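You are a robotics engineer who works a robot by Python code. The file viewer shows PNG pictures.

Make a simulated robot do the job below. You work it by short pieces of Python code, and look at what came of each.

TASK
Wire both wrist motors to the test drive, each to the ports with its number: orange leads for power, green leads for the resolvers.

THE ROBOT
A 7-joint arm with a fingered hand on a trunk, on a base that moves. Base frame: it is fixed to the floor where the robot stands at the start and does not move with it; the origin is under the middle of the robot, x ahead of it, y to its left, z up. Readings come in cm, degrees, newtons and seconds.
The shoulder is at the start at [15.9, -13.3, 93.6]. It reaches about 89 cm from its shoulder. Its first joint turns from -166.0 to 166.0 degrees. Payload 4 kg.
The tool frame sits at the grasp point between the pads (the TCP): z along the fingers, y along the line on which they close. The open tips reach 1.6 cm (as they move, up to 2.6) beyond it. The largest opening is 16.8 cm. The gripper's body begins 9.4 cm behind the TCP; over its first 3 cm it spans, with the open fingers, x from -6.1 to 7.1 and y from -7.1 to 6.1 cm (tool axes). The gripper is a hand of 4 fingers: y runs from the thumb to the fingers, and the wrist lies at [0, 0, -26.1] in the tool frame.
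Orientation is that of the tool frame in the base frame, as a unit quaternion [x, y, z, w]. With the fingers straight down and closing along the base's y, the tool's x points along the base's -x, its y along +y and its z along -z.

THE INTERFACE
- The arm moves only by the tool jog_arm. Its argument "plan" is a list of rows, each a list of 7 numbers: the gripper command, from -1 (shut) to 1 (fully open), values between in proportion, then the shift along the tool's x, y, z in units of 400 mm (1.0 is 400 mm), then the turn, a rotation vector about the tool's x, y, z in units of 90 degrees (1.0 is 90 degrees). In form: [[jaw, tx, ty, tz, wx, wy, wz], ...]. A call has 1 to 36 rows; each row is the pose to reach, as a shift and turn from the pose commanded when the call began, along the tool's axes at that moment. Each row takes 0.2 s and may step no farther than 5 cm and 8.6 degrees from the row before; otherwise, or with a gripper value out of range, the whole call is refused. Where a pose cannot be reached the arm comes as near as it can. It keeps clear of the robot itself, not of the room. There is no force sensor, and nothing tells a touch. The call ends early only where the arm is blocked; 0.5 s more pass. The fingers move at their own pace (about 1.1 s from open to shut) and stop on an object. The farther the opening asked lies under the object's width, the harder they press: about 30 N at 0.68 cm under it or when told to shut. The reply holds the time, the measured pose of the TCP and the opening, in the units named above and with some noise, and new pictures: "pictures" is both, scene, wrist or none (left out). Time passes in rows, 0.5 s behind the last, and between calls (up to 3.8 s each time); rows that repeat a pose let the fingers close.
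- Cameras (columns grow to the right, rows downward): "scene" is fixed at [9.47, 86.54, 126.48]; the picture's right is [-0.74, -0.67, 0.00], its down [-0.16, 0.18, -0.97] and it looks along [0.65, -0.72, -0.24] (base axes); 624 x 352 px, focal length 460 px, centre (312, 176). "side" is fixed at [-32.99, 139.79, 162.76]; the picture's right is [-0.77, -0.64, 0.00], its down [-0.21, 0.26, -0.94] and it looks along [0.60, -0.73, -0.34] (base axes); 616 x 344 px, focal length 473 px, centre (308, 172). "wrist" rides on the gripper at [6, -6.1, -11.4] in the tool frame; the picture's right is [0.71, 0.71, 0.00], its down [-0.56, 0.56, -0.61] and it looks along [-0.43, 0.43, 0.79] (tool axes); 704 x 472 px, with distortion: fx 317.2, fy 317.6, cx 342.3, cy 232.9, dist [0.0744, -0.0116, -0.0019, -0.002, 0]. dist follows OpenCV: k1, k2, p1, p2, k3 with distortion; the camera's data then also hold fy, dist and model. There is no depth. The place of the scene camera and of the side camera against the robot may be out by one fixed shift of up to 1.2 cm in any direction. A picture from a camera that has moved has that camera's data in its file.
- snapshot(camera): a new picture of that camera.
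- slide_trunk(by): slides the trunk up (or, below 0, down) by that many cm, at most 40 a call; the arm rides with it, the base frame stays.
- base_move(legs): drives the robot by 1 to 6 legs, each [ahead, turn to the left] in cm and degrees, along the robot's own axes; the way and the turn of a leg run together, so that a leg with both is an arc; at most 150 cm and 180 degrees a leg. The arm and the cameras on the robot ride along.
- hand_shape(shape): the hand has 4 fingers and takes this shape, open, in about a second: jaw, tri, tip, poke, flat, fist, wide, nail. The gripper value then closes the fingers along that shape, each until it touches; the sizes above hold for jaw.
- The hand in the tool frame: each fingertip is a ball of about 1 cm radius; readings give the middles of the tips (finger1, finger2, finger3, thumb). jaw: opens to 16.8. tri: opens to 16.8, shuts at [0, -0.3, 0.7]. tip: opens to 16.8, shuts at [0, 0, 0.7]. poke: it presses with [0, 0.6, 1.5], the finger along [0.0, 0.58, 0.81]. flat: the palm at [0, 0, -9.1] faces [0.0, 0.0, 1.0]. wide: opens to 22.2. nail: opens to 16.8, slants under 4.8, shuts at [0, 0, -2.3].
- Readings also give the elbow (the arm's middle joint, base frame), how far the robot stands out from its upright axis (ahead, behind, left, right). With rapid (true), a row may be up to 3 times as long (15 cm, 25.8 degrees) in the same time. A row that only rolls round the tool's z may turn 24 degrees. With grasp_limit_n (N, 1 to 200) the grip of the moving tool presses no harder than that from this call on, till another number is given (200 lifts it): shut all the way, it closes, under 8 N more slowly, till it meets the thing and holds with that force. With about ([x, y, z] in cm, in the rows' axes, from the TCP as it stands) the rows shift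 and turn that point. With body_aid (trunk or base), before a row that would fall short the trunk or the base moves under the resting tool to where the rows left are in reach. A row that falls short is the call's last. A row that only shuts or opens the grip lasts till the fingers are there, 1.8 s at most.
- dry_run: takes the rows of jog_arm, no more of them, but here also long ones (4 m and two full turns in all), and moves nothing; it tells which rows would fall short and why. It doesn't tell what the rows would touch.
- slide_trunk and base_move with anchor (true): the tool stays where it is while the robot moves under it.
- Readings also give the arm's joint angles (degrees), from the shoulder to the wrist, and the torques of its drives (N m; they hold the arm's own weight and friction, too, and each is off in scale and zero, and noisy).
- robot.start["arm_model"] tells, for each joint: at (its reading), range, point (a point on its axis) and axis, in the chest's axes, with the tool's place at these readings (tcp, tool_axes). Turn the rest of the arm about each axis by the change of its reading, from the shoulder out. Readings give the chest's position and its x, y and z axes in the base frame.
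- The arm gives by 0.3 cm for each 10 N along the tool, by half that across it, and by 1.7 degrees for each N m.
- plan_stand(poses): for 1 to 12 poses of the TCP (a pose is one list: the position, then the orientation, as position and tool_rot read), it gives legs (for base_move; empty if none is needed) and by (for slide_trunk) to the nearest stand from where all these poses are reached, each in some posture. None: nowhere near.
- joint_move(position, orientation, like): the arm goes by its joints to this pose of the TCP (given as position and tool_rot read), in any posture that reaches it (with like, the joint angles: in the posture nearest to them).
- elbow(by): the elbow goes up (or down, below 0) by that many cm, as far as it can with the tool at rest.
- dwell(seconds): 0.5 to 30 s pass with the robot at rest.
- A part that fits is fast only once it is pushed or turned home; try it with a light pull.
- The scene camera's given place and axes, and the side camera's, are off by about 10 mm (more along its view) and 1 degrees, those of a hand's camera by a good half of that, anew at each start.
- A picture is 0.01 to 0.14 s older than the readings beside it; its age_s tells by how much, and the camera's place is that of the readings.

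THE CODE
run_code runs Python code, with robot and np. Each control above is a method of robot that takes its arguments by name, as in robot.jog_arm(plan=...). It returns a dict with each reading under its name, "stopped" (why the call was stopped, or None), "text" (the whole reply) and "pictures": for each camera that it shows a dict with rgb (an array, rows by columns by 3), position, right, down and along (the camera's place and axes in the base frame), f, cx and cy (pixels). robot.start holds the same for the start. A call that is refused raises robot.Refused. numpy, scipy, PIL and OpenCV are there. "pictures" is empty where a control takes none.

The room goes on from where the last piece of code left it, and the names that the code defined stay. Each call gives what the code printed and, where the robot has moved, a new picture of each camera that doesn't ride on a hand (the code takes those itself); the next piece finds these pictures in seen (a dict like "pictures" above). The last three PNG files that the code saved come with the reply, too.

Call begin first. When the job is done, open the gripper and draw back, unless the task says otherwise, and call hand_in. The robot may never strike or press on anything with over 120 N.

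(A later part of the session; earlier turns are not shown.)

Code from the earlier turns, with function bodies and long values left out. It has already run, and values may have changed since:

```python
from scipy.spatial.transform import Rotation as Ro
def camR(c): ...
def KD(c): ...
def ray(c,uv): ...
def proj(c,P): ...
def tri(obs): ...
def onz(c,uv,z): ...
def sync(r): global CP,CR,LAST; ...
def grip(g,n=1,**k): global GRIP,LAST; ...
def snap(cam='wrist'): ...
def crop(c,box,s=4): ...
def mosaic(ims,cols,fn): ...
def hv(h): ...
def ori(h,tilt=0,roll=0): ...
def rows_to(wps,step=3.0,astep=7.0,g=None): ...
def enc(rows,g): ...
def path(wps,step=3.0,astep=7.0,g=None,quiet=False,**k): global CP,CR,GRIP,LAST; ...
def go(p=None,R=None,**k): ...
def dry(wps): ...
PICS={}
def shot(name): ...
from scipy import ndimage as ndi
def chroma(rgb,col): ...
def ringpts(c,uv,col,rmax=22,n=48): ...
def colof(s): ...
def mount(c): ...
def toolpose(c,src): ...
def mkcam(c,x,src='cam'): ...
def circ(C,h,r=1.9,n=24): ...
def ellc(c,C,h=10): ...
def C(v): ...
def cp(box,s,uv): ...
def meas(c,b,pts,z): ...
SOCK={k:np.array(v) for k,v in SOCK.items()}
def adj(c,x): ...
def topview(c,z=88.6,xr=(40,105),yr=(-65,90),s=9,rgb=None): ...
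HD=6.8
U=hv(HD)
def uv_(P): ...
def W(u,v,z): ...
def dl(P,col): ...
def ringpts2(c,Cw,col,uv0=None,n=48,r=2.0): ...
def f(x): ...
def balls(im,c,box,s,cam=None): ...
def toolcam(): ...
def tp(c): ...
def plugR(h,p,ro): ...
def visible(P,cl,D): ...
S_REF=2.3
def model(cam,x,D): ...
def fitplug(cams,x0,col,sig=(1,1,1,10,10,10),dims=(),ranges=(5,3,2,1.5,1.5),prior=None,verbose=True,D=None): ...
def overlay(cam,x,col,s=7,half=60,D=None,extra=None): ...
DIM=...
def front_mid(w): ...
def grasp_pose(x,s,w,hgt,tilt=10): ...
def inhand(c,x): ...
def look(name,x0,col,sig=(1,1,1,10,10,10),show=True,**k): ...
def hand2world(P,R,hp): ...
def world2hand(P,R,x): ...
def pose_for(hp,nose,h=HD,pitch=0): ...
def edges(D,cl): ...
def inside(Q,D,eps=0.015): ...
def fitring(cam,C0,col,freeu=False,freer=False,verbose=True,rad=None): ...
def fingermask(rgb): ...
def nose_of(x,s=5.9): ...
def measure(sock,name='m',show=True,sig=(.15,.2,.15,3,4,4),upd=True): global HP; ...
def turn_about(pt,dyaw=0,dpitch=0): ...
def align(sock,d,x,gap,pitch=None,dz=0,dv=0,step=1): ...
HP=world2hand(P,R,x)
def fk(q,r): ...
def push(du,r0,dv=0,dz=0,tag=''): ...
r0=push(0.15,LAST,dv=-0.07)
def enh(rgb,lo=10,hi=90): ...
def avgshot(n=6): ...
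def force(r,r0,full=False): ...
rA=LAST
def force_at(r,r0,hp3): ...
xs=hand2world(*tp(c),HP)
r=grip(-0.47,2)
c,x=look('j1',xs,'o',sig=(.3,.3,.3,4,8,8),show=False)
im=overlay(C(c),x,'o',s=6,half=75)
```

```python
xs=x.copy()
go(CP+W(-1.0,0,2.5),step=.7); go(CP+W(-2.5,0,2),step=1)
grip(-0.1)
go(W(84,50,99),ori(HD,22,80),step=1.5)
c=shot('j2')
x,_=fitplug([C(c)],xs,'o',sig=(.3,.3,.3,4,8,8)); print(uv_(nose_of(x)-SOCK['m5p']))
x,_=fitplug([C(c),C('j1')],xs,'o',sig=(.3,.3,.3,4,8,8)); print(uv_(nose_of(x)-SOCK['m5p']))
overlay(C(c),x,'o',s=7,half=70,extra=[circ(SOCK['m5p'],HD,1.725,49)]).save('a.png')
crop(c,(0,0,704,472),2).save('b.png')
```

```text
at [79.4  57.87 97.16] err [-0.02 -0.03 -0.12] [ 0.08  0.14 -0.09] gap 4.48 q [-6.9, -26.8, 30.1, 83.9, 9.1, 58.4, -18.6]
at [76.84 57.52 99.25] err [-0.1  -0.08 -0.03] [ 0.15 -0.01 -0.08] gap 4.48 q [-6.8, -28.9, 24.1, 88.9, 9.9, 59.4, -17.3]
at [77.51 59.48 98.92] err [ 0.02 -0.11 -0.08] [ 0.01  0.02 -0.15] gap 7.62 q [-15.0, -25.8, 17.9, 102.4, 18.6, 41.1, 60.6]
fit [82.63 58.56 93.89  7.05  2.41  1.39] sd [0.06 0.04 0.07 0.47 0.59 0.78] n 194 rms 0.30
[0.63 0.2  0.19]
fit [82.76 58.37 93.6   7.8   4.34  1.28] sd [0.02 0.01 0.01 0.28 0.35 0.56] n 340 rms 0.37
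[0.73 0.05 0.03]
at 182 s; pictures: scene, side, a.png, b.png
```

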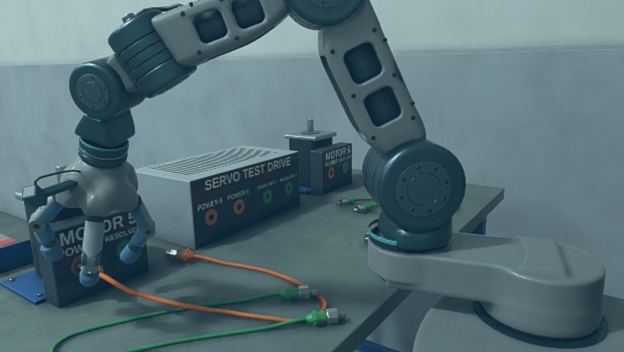

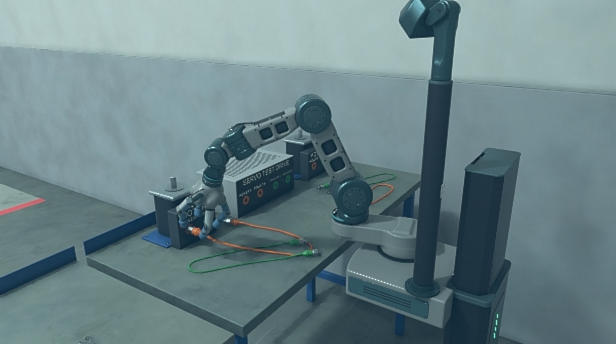

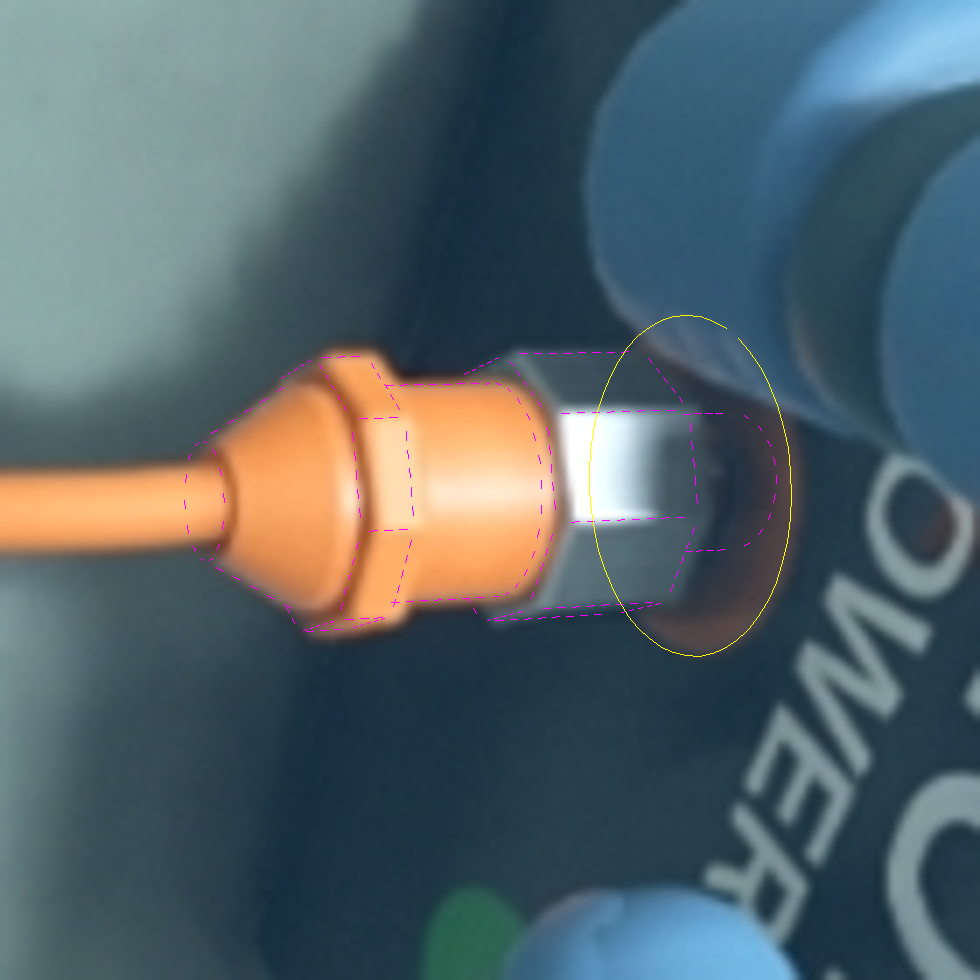

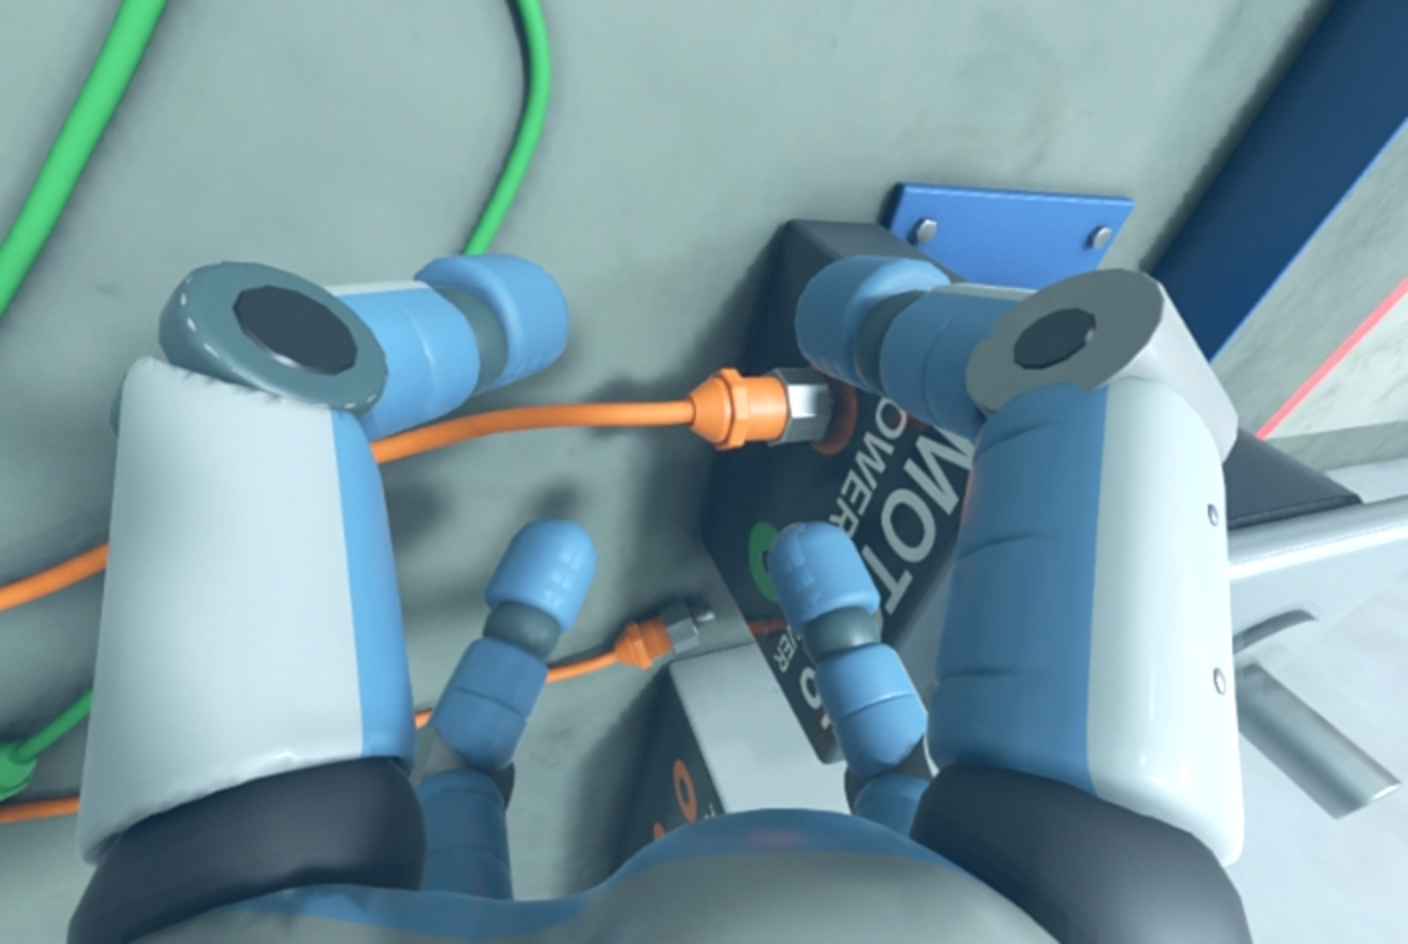

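```python
xs=x.copy()
grip(-0.35)
xg=xs.copy(); xg[3]=HD
p,R=grasp_pose(xg,2.25,1.95,0.15,tilt=25)
path([(p+W(-2.5,0,3.5),R),(p+W(-1.0,0,1.0),R)],step=1.2)
c,x=look('j3',xs,'o',sig=(.3,.3,.3,4,4,4),show=False); off=tp(c)[0]-CP; print(off,uv_(nose_of(x)-SOCK['m5p']))
xg=x.copy(); xg[3]=HD
p,R=grasp_pose(xg,2.25,1.95,0.15,tilt=25)
r0=go(p-off,R,step=.7)
c,x=look('j4',x,'o',sig=(.3,.3,.3,4,4,4)); print(uv_(nose_of(x)-SOCK['m5p']))
```

```text
at [79.47 57.94 94.53] err [-0.2  -0.06 -0.02] [-0.01  0.   -0.3 ] gap 5.39 q [-7.8, -32.9, 23.4, 105.4, 18.4, 30.2, -17.0]
fit [83.13 58.47 93.34  6.61  4.28 -2.06] sd [0.1  0.01 0.04 0.45 0.75 1.  ] n 117 rms 0.36
plug in hand (fwd,left,up) [ 2.81 -0.22 -2.51] yaw 0.1 pitch -20.7
tips in plug frame [[-3.43, 2.84, -0.09], [1.47, 2.63, 1.68], [1.46, -2.31, 1.48], [-3.43, -2.33, -0.27]]
[-0.15  0.28 -0.12] [ 1.11  0.03 -0.24]
at [81.13 57.9  93.36] err [-0.06 -0.04 -0.04] [-0.03 -0.01 -0.2 ] gap 5.39 q [-7.5, -31.5, 26.8, 102.8, 17.5, 29.2, -18.0]
fit [82.98 58.47 93.37  7.26  2.7  -2.07] sd [0.09 0.02 0.03 0.46 0.47 1.16] n 124 rms 0.37
plug in hand (fwd,left,up) [ 1.68  0.13 -0.71] yaw 0.8 pitch -22.2
tips in plug frame [[-1.67, 2.58, -1.5], [3.17, 2.31, 0.4], [3.11, -2.63, 0.21], [-1.73, -2.59, -1.67]]
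[ 0.96  0.09 -0.31]
at 188 s; pictures: scene, side, a.png
```

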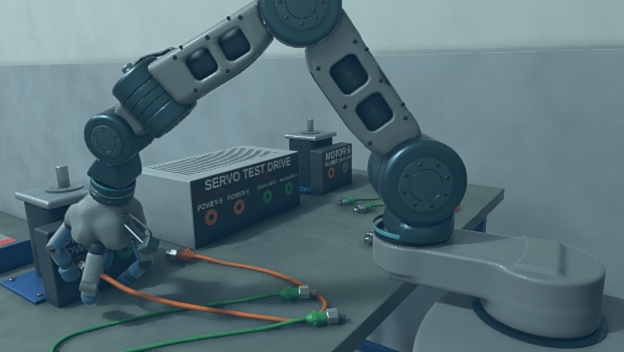

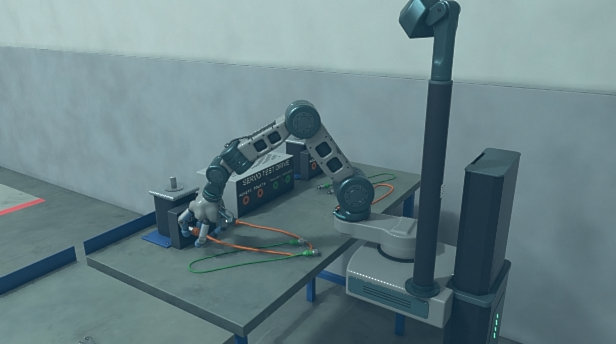

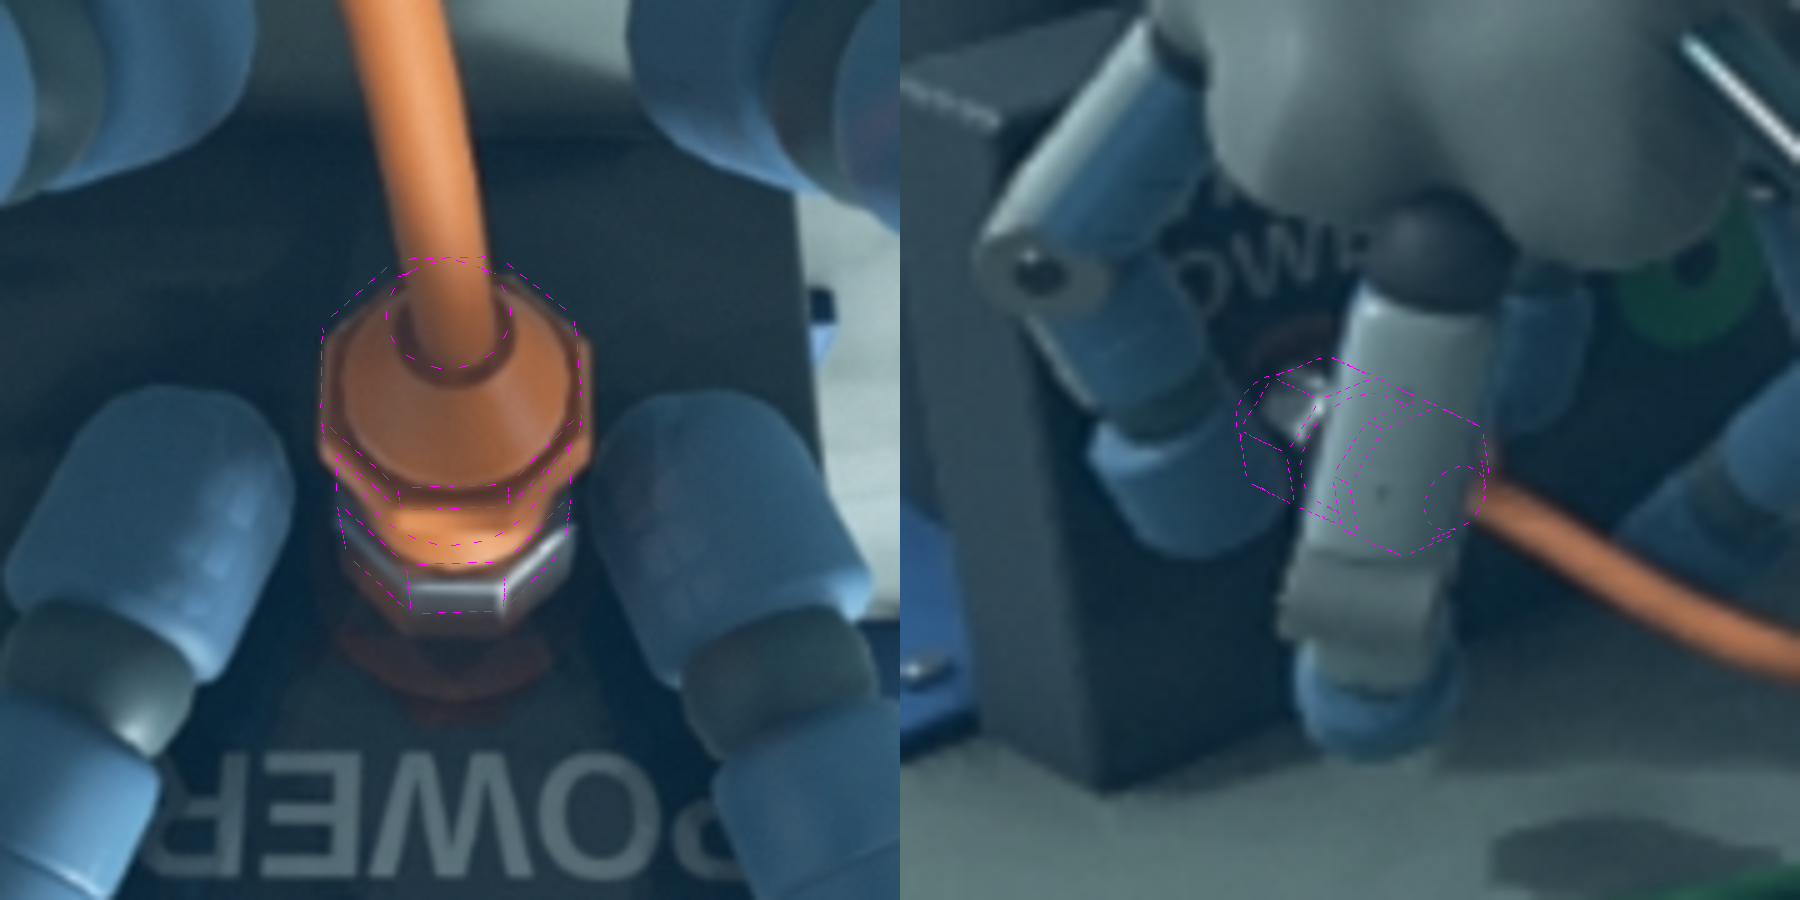

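```python
def edgescore(c,x,col,shifts=None):
    D=DIM[col]; im=ndi.gaussian_filter(c['rgb'].astype(float),(.7,.7,0)); m=fingermask(c['rgb'])
    gx=np.gradient(im,axis=1);gy=np.gradient(im,axis=0)
    P,T,w,M,o,cl=model(c,x,D); vis=visible(P,cl,D); P,T,w=P[vis],T[vis],w[vis]
    uv=proj(c,o+P@M.T); t=proj(c,o+(P+.02*T)@M.T)-uv; t/=np.linalg.norm(t,axis=1)[:,None]+1e-9; n=np.c_[-t[:,1],t[:,0]]
    sh=np.zeros((1,2)) if shifts is None else shifts
    Q=uv[None]+sh[:,None]; co=[Q[...,1],Q[...,0]]
    GX=np.stack([ndi.map_coordinates(gx[...,j],co,order=1) for j in range(3)],-1);GY=np.stack([ndi.map_coordinates(gy[...,j],co,order=1) for j in range(3)],-1)
    gn=np.linalg.norm(GX*n[:,0,None]+GY*n[:,1,None],axis=-1); gt=np.linalg.norm(GX*t[:,0,None]+GY*t[:,1,None],axis=-1)
    s=np.sqrt(np.clip(gn-gt,0,25))*(1-ndi.map_coordinates(m.astype(float),co,order=0))
    return (s*w).sum(1)/w.sum()
def robustfit(c,x0,col,sig=(.3,.3,.3,4,4,4),rad=8,verbose=True,prior=None,nb=3):
    g=np.arange(-rad,rad+.1,.5); SX,SY=np.meshgrid(g,g); sh=np.c_[SX.ravel(),SY.ravel()]
    x0=np.array(x0,float); sc=edgescore(c,x0,col,sh).reshape(SX.shape)
    pk=(sc==ndi.maximum_filter(sc,5)); idx=np.argsort(-(sc*pk).ravel())[:nb]; best=None
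    dep=(x0[:3]-c['position'])@c['along']
    for i in idx:
        x1=x0.copy(); x1[:3]+=(np.array(c['right'])*sh[i,0]+np.array(c['down'])*sh[i,1])*dep/c['f']
        x1,_=fitplug([c],x1,col,sig=sig,ranges=(3,2,1.5,1.5),verbose=False,prior=prior); s=edgescore(c,x1,col)[0]
        if best is None or s>best[0]: best=(s,x1)
    if verbose: print('fit',best[1],'score %.2f'%best[0])
    return best[1]
for v in ['j1','j2','j3','j4']:
    x=robustfit(C(v),xs,'o'); print(uv_(nose_of(x)-SOCK['m5p']))
inhand(PICS['j4'],x)
overlay(C('j4'),x,'o',s=7,half=70,extra=[circ(SOCK['m5p'],HD,1.725,49)]).save('a.png')
```

```text
fit [82.5  58.34 93.79  6.82  3.51  0.69] score 2.96
[ 0.47 -0.01  0.16]
fit [82.66 58.54 93.86  7.23  2.57  1.43] score 3.65
[0.66 0.19 0.17]
fit [82.45 58.51 93.77  7.    3.31 -0.5 ] score 3.03
[0.44 0.17 0.12]
fit [82.54 58.46 93.77  6.97  3.   -0.72] score 3.11
[0.53 0.11 0.1 ]
plug in hand (fwd,left,up) [ 1.46  0.17 -0.17] yaw 0.4 pitch -21.9
tips in plug frame [[-1.28, 2.49, -1.95], [3.58, 2.28, -0.07], [3.54, -2.66, -0.15], [-1.31, -2.69, -2.01]]
at 188 s; pictures: a.png
```

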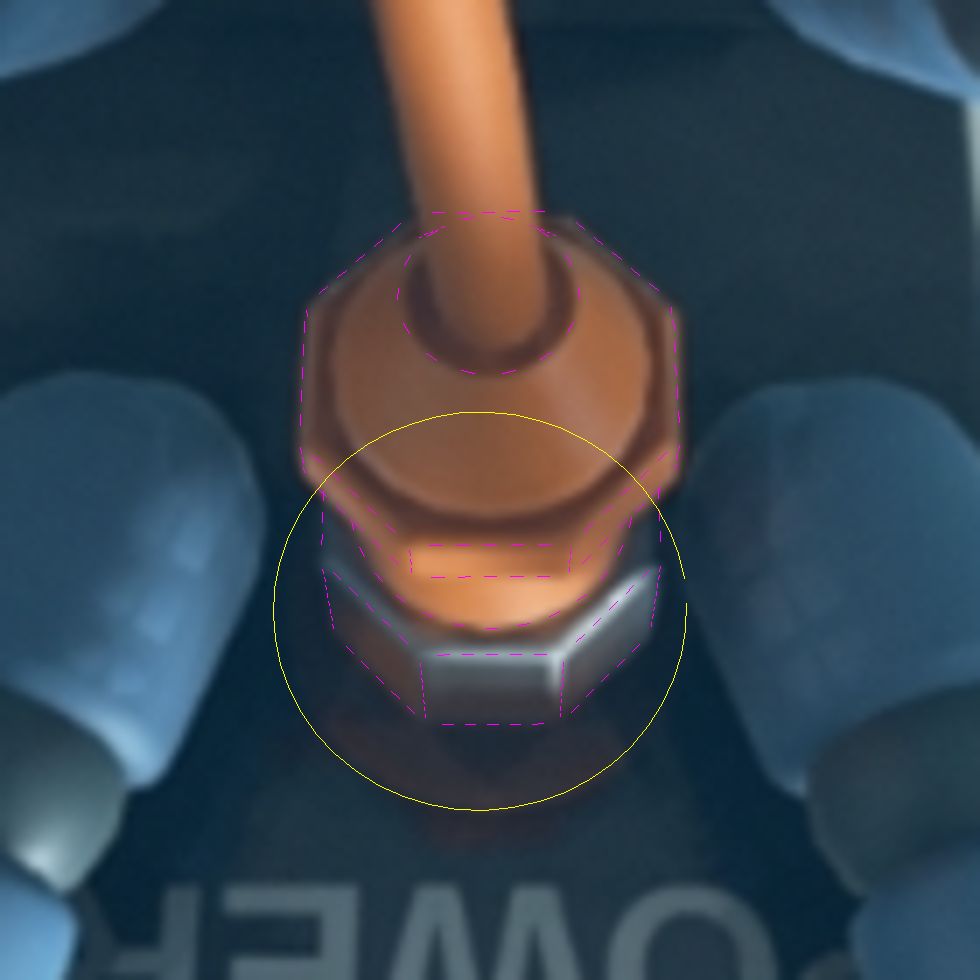

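```python
def look(name,x0,col,sig=(.3,.3,.3,4,4,4),show=True,rad=8):
    c=shot(name); x=robustfit(C(c),x0,col,sig=sig,rad=rad); inhand(c,x); c['x']=x
    c['im']=overlay(C(c),x,col,s=6,half=75)
    if show: c['im'].save('a.png')
    return c,x
go(CP+W(-0.75,0.17,0.42),quiet=True)
r0=go(CP+W(0.05,0,0),quiet=True)
c,x=look('j5',x,'o',show=False)
r=grip(-0.68,3,grasp_limit_n=25); print(r['finger_gap'],r['fingertips'],force(r,r0))
c,x=look('j6',x,'o'); HP=world2hand(*tp(c),x); print(uv_(nose_of(x)-SOCK['m5p']))
for i in range(10):
    r=push(0.15,r0)
    if force(r,r0)[0]>17: break
c,x=look('j7',hand2world(np.array(LAST['position']),CR,HP),'o',show=False); c['im'].save('b.png'); print(uv_(nose_of(x)-SOCK['m5p']))
```

```text
fit [82.55 58.57 93.74  7.05  2.95 -0.84] score 3.03
plug in hand (fwd,left,up) [ 1.92 -0.02 -0.85] yaw 0.5 pitch -22.0
tips in plug frame [[-1.96, 2.69, -1.48], [2.9, 2.47, 0.4], [2.86, -2.47, 0.31], [-1.99, -2.49, -1.55]]
3.14 [[1.16, 0.02, 0.0], [-0.03, 2.24, 0.52], [-2.45, -0.01, 0.62], [0.05, -1.45, 0.13]] [-4.84  0.45  0.7 ]
fit [82.81 58.29 93.76  6.98  2.28  2.87] score 1.90
plug in hand (fwd,left,up) [ 1.96 -0.04 -0.96] yaw 0.6 pitch -22.9
tips in plug frame [[-0.73, 0.9, -0.45], [1.87, 1.61, 0.17], [1.91, -1.68, 0.37], [-0.75, -0.97, -0.38]]
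[ 0.77 -0.09  0.05]
 cmd u 86.93 lag [-0.05 -0.03  0.09] F [-0.83  0.43  0.07] tips [1.33 2.27 2.49 1.6 ]
 cmd u 87.08 lag [-0.16  0.    0.08] F [ 5.74  1.81 -0.8 ] tips [1.42 2.36 2.49 1.69]
 cmd u 87.23 lag [-0.16  0.02  0.03] F [ 7.68  2.35 -1.56] tips [2.25 2.51 2.49 2.29]
 cmd u 87.38 lag [-0.28 -0.1   0.07] F [10.72  2.97 -2.14] tips [2.25 2.39 2.49 2.29]
 cmd u 87.53 lag [-0.39 -0.09  0.05] F [13.54  3.76 -2.85] tips [2.25 2.39 2.35 2.29]
 cmd u 87.68 lag [-0.53 -0.05  0.03] F [15.21  3.57 -3.59] tips [2.25 2.39 2.35 2.29]
 cmd u 87.83 lag [-0.66 -0.05  0.01] F [17.22  4.   -3.6 ] tips [2.25 2.39 2.35 2.29]
fit [82.48 58.44 93.75  6.77  5.08  0.47] score 2.56
plug in hand (fwd,left,up) [ 1.43  0.01 -0.78] yaw 0.1 pitch -19.6
tips in plug frame [[-0.62, 1.55, -0.91], [2.49, 1.7, 0.2], [2.49, -1.67, 0.18], [-0.56, -1.68, -0.91]]
[0.46 0.08 0.22]
at 197 s; pictures: scene, side, a.png, b.png
```

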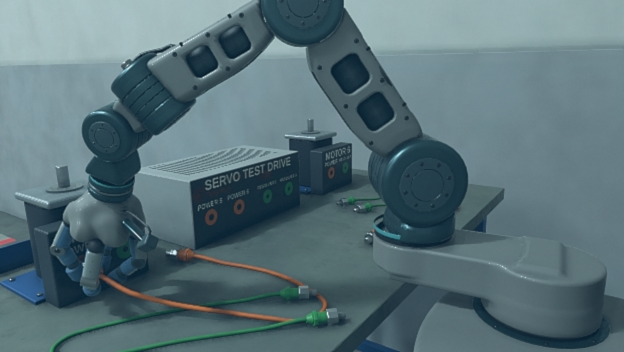

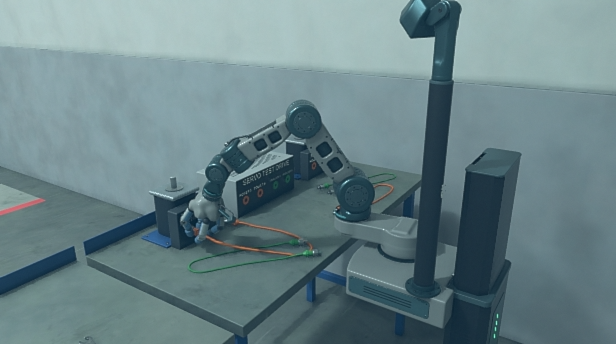

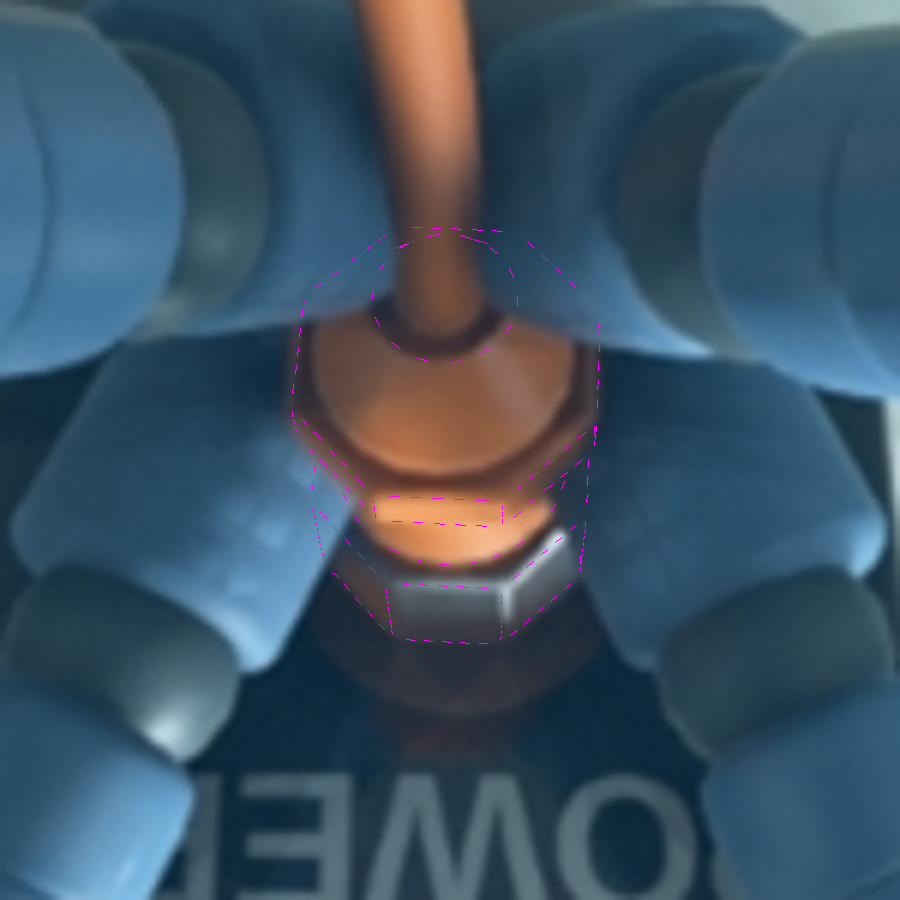

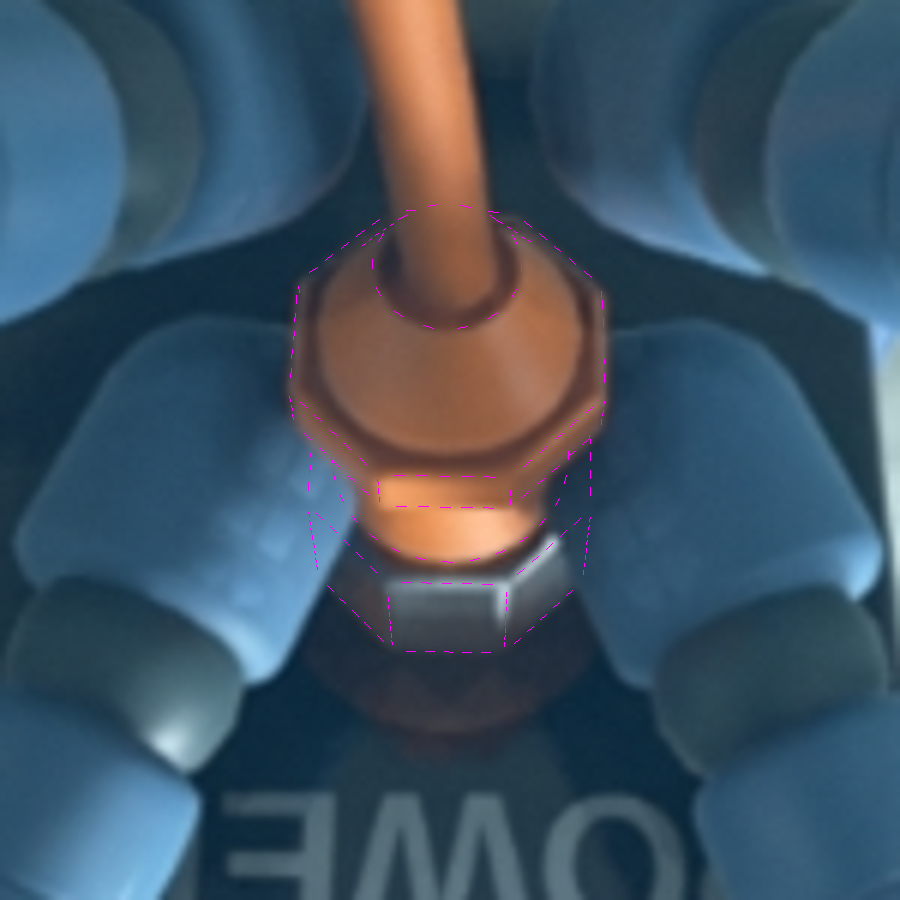

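```python
r=push(-0.5,r0)
r=grip(-0.75,2,grasp_limit_n=35); print(r['finger_gap'],r['fingertips'],force(r,r0))
r=push(0,r0,dz=0.2)
c,x=look('j8',x,'o',show=False); print(uv_(nose_of(x)-SOCK['m5p']))
for i in range(10):
    r=push(0.2,r0)
    if force(r,r0)[0]>33: break
c,x=look('j9',x,'o',rad=14); print(uv_(nose_of(x)-SOCK['m5p']))
```

```text
cmd u 87.33 lag [-0.19 -0.03  0.07] F [ 7.04  1.74 -1.87] tips [2.25 2.39 2.35 2.29]
2.64 [[1.32, 0.0, 0.31], [-0.04, 2.26, 0.54], [-2.24, -0.04, 0.61], [0.02, -1.49, 0.32]] [ 5.42  1.62 -1.77]
 cmd u 87.33 lag [-0.21  0.14  0.01] F [4.74 1.64 0.25] tips [1.24 2.26 2.24 1.42]
fit [82.78 58.4  93.74  5.87  4.65 -0.35] score 1.82
plug in hand (fwd,left,up) [ 1.64 -0.   -1.09] yaw -0.7 pitch -20.1
tips in plug frame [[-0.43, 0.78, -0.09], [2.08, 1.57, 0.52], [2.08, -1.62, 0.41], [-0.43, -1.03, -0.22]]
[ 0.75 -0.05  0.18]
 cmd u 87.53 lag [-0.39  0.15  0.01] F [10.62  2.58 -1.93] tips [1.24 2.26 2.24 1.42]
 cmd u 87.73 lag [-0.42  0.11  0.03] F [13.55  3.03 -2.94] tips [1.24 2.26 2.24 1.42]
 cmd u 87.93 lag [-0.6  -0.11  0.07] F [17.39  3.42 -3.8 ] tips [1.36 2.26 2.24 1.42]
 cmd u 88.13 lag [-0.84 -0.07 -0.09] F [21.44  4.28 -4.4 ] tips [1.36 2.26 2.24 1.42]
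 cmd u 88.33 lag [-0.57  0.1  -0.03] F [16.24  3.31 -3.26] tips [1.36 2.26 2.24 1.42]
 cmd u 88.53 lag [-0.76  0.09 -0.02] F [22.78  3.89 -5.37] tips [1.36 2.26 2.24 1.42]
 cmd u 88.73 lag [-0.95  0.09 -0.01] F [26.01  4.73 -5.78] tips [1.36 2.26 2.24 1.42]
 cmd u 88.93 lag [-1.13  0.1  -0.  ] F [33.23  6.26 -6.98] tips [1.36 2.26 2.24 1.42]
fit [83.24 58.51 93.88  5.22  4.18  0.32] score 1.71
plug in hand (fwd,left,up) [ 1.49 -0.01 -0.95] yaw -1.6 pitch -20.2
tips in plug frame [[-0.24, 0.88, -0.32], [2.24, 1.58, 0.41], [2.29, -1.6, 0.35], [-0.23, -1.06, -0.29]]
[ 1.22 -0.03  0.29]
at 203 s; pictures: scene, side, a.png
```

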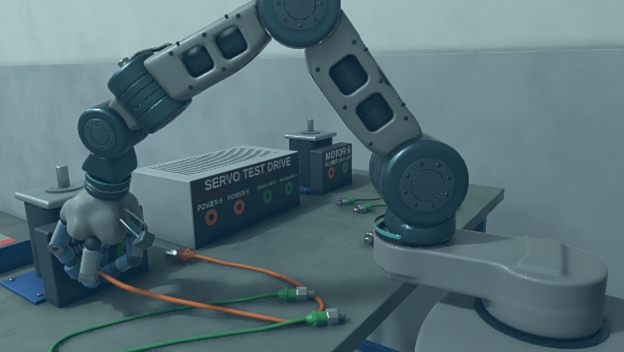

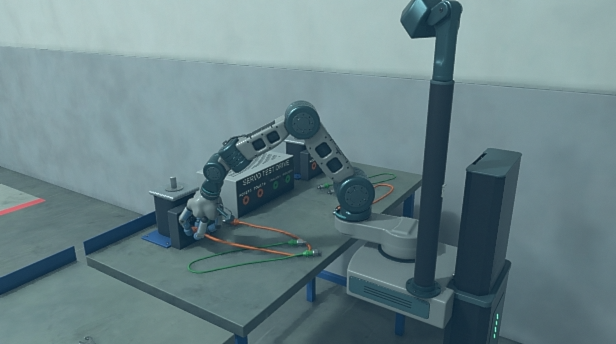

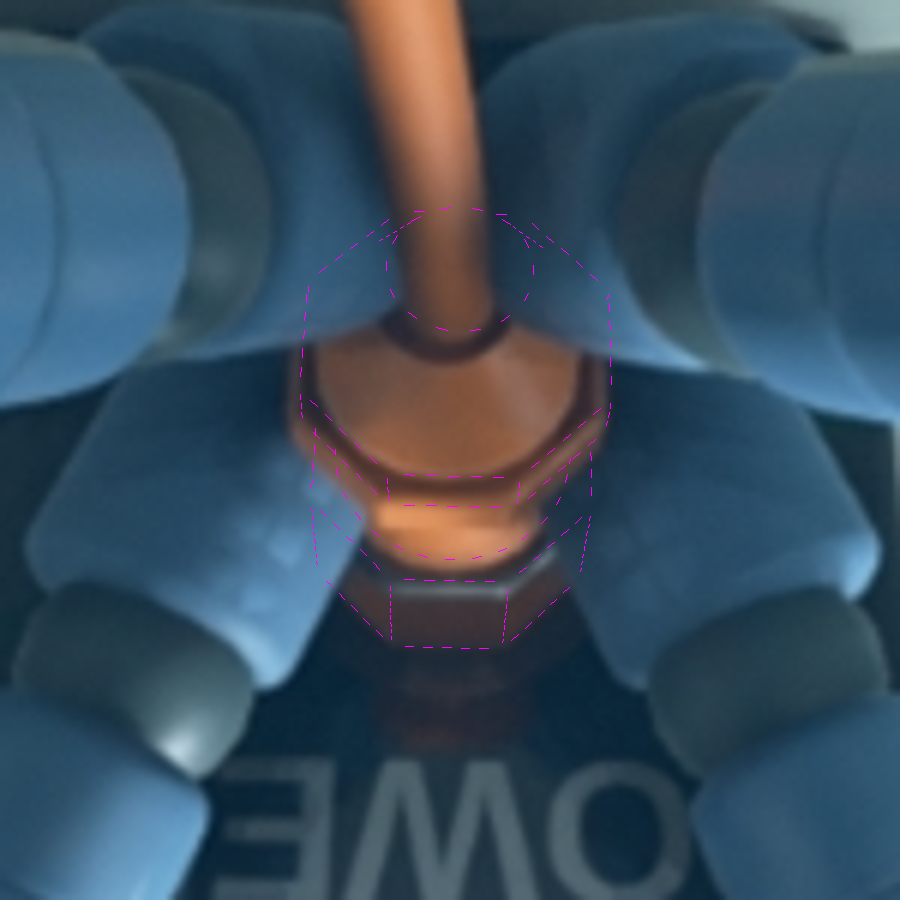

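```python
r=push(-0.6,r0); r=push(-0.55,r0); r=push(-0.2,r0); r=push(-0.15,r0); r=push(0.3,r0)
def release(col='o'):
    g1={'o':-0.5,'g':-0.55}[col]
    grip(g1-0.06,2); go(CP+W(-0.25,0,0.1),g=g1+0.08,quiet=True); grip(g1+0.12,1)
    path([(CP+W(-1.0,0,2.0),CR),(CP+W(-3.5,0,4.5),CR)],step=1,quiet=True)
release()
grip(0.1)
go(W(84.5,48.5,100),ori(HD,15,90),step=1.5)
xh=np.r_[SOCK['m5p']-U*(4.55-S_REF),HD,0,0]
c,x=look('j10',xh,'o',show=False); print(uv_(nose_of(x)-SOCK['m5p']))
cc=C(c); cc['rgb']=enh(cc['rgb'],10,180)
overlay(cc,x,'o',s=7,half=70,extra=[circ(SOCK['m5p'],HD,1.725,49)]).save('a.png')
```

```text
cmd u 88.33 lag [-0.56  0.09 -0.  ] F [17.01  2.73 -3.15] tips [1.35 2.26 2.24 1.42]
 cmd u 87.78 lag [-0.04  0.09 -0.  ] F [ 2.49  0.39 -0.17] tips [1.35 2.26 2.24 1.35]
 cmd u 87.58 lag [0.14 0.08 0.01] F [-3.18 -0.94  0.5 ] tips [1.34 2.25 2.24 1.48]
 cmd u 87.43 lag [ 0.28  0.07 -0.  ] F [-7.17 -1.43  1.29] tips [1.32 2.25 2.24 1.38]
 cmd u 87.73 lag [-0.01  0.07 -0.  ] F [-1.84 -0.04  0.26] tips [1.32 2.25 2.24 1.38]
at [78.34 58.18 99.99] err [ 0.18  0.02 -0.01] [-0.01  0.18  0.09] gap 9.22 q [-13.2, -22.5, 20.6, 93.7, 13.9, 52.6, 67.8]
fit [83.26 58.34 93.93  6.91  0.81  0.77] score 2.86
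plug in hand (fwd,left,up) [ 0.44  3.29 -7.18] yaw 90.0 pitch -13.9
tips in plug frame [[1.36, 4.39, 6.38], [1.28, -3.37, 6.61], [-6.22, -3.4, 4.62], [-6.26, 4.46, 4.47]]
[ 1.23 -0.1   0.12]
at 215 s; pictures: scene, side, a.png
```

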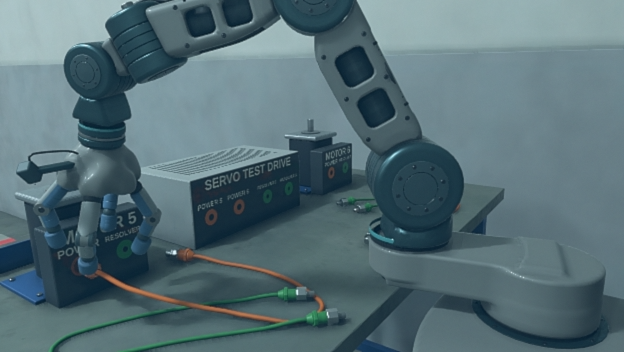

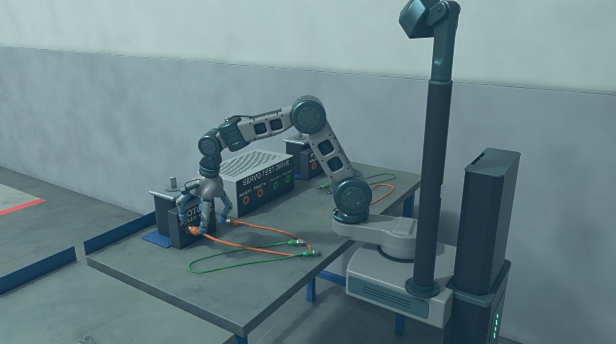

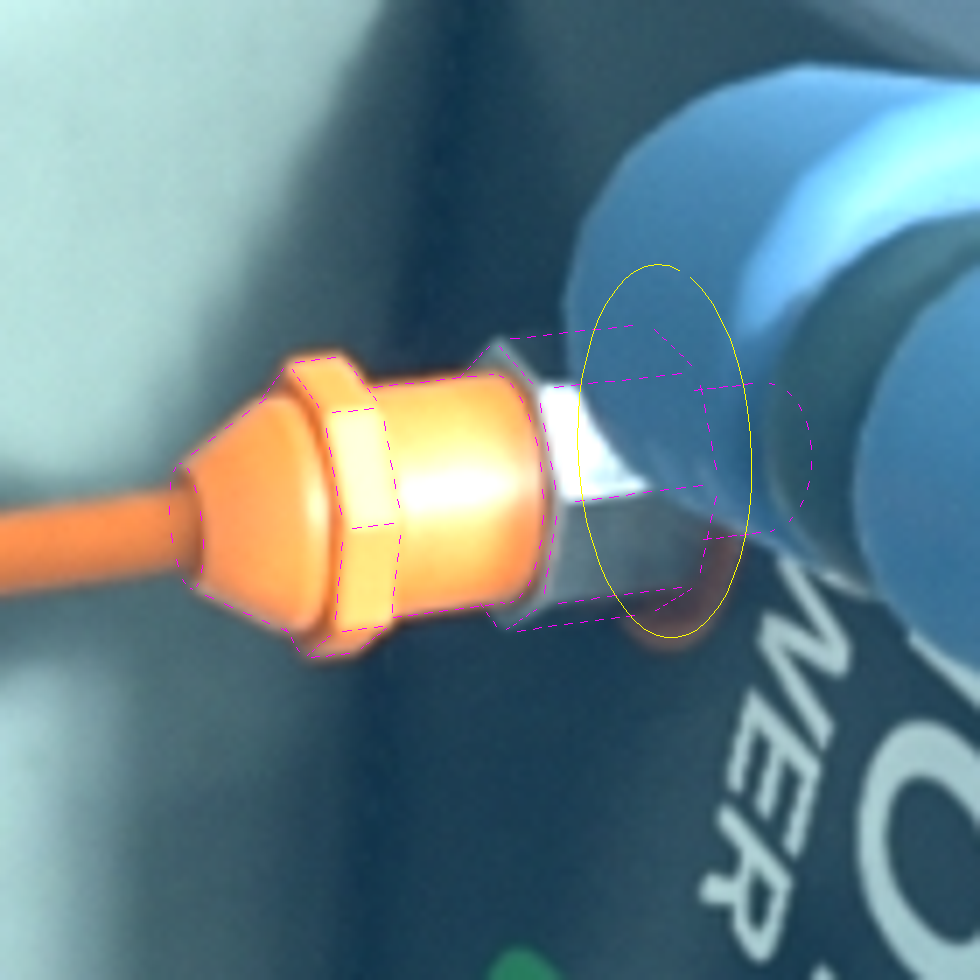

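```python
go(W(78,44,110),ori(HD,12,45),step=2)
r=robot.hand_shape(shape='wide'); GRIP=1.0
go(W(78,32,112),ori(HD,0),step=2); c1=shot('k1')
go(W(64,28,114),ori(HD,-10),step=2); c2=shot('k2')
mosaic([c1['rgb'],c2['rgb']],2,'a.png')
mosaic([topview(C(c1),z=88.8,xr=(45,100),yr=(5,75),s=12),topview(C(c2),z=88.8,xr=(40,95),yr=(5,75),s=12)],2,'b.png')
```

```text
at [ 72.28  52.96 110.  ] err [0.04 0.03 0.  ] [0.16 0.22 0.07] gap 9.23 q [-9.5, -27.8, 3.4, 95.4, 20.7, 70.3, 16.3]
at [ 73.76  40.83 112.15] err [ 0.1  -0.18  0.15] [ 0.22 -0.08  0.13] gap 22.06 q [6.5, -23.5, 6.4, 86.5, -4.1, 87.0, -24.8]
at [ 60.45  35.32 114.05] err [ 0.22 -0.06  0.05] [ 0.05 -0.3   0.24] gap 22.06 q [-34.2, 48.2, -10.5, 101.9, -17.7, 98.3, -42.3]
at 222 s; pictures: scene, side, a.png, b.png
```

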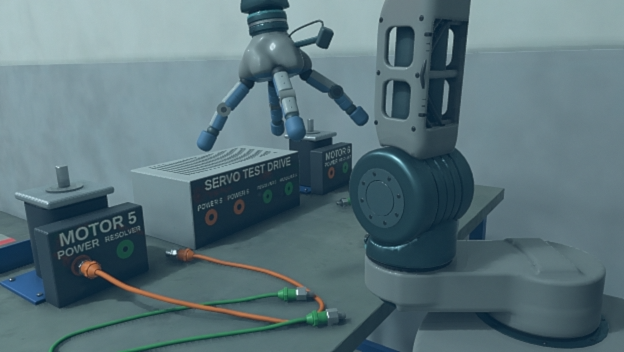

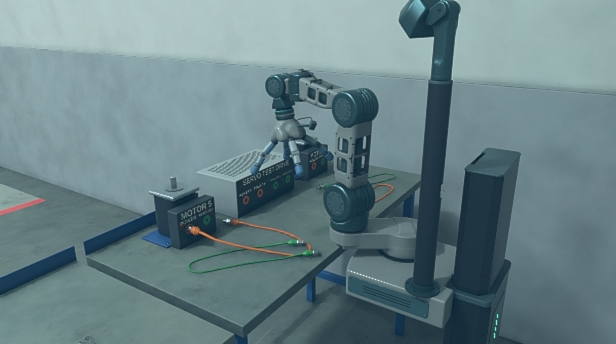

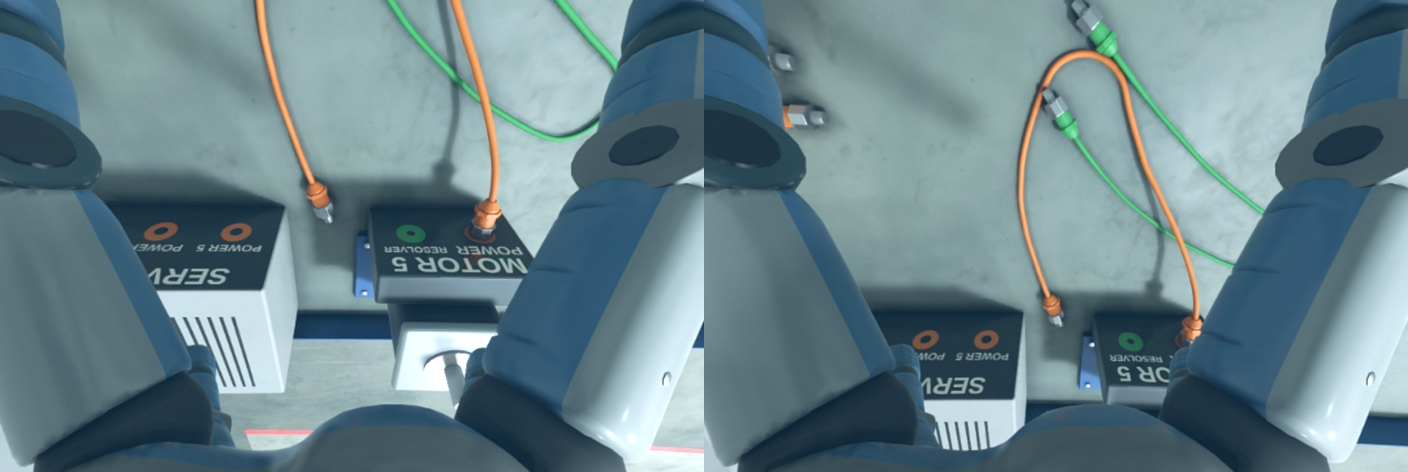

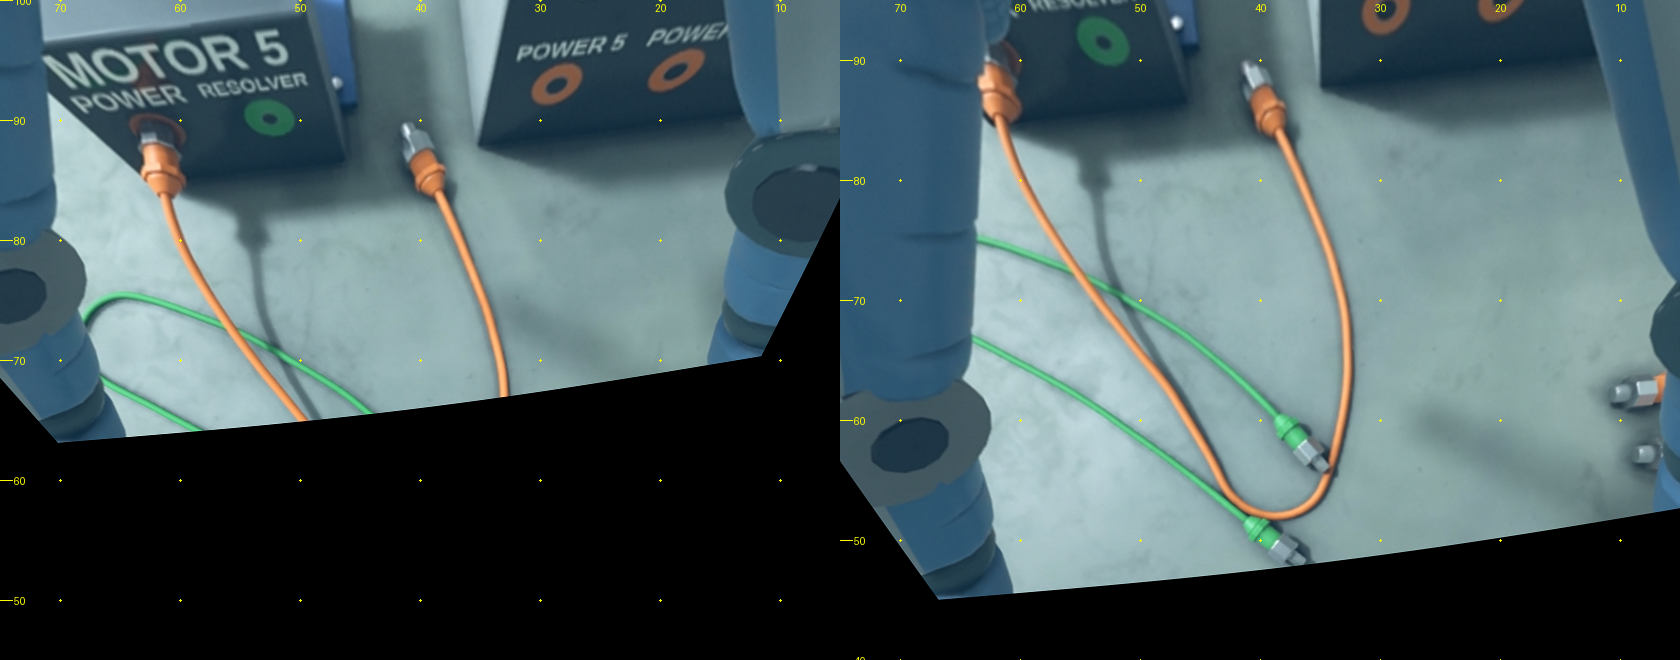

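```python
r=robot.hand_shape(shape='jaw'); grip(-0.4)
go(W(76,27,108),ori(20,7),step=2)
xb=robustfit(C('k1'),[86.3,39.8,89.15,23,0,0],'o',sig=(1,1,.1,8,1,25))
go(W(81,26.5,98),ori(22,7),step=1.5)
c,xb=look('k3',xb,'o',sig=(.5,.5,.1,5,2,20)); print(uv_(xb))
crop(c,(0,0,704,472),2).save('b.png')
print('drive corner',uv_(onz(C('k1'),(285,204),87.87)),'motor corner',uv_(onz(C('k1'),(369,207),87.87)))
```

```text
at [ 72.39  35.76 108.12] err [ 0.12 -0.05  0.12] [ 0.01 -0.07 -0.01] gap 5.0 q [7.4, -17.9, -6.8, 109.6, -1.2, 70.1, -47.3]
fit [86.02 39.62 88.91 26.07 -0.11 -3.7 ] score 3.37
at [77.3  35.87 97.96] err [ 0.01 -0.03 -0.04] [0.3  0.16 0.13] gap 5.0 q [8.5, -16.8, 9.3, 112.0, -2.0, 51.8, -51.1]
fit [86.04 39.73 89.02 26.97  0.21 -1.53] score 3.80
plug in hand (fwd,left,up) [  8.28  -0.02 -10.01] yaw 4.9 pitch -6.8
tips in plug frame [[-9.23, 3.26, 8.13], [-4.27, 2.7, 8.64], [-4.74, -2.15, 8.48], [-9.66, -1.68, 7.88]]
[90.14 29.26 89.02]
drive corner [91.72 24.45 87.87] motor corner [92.09 35.64 87.87]
at 231 s; pictures: scene, side, a.png, b.png
```

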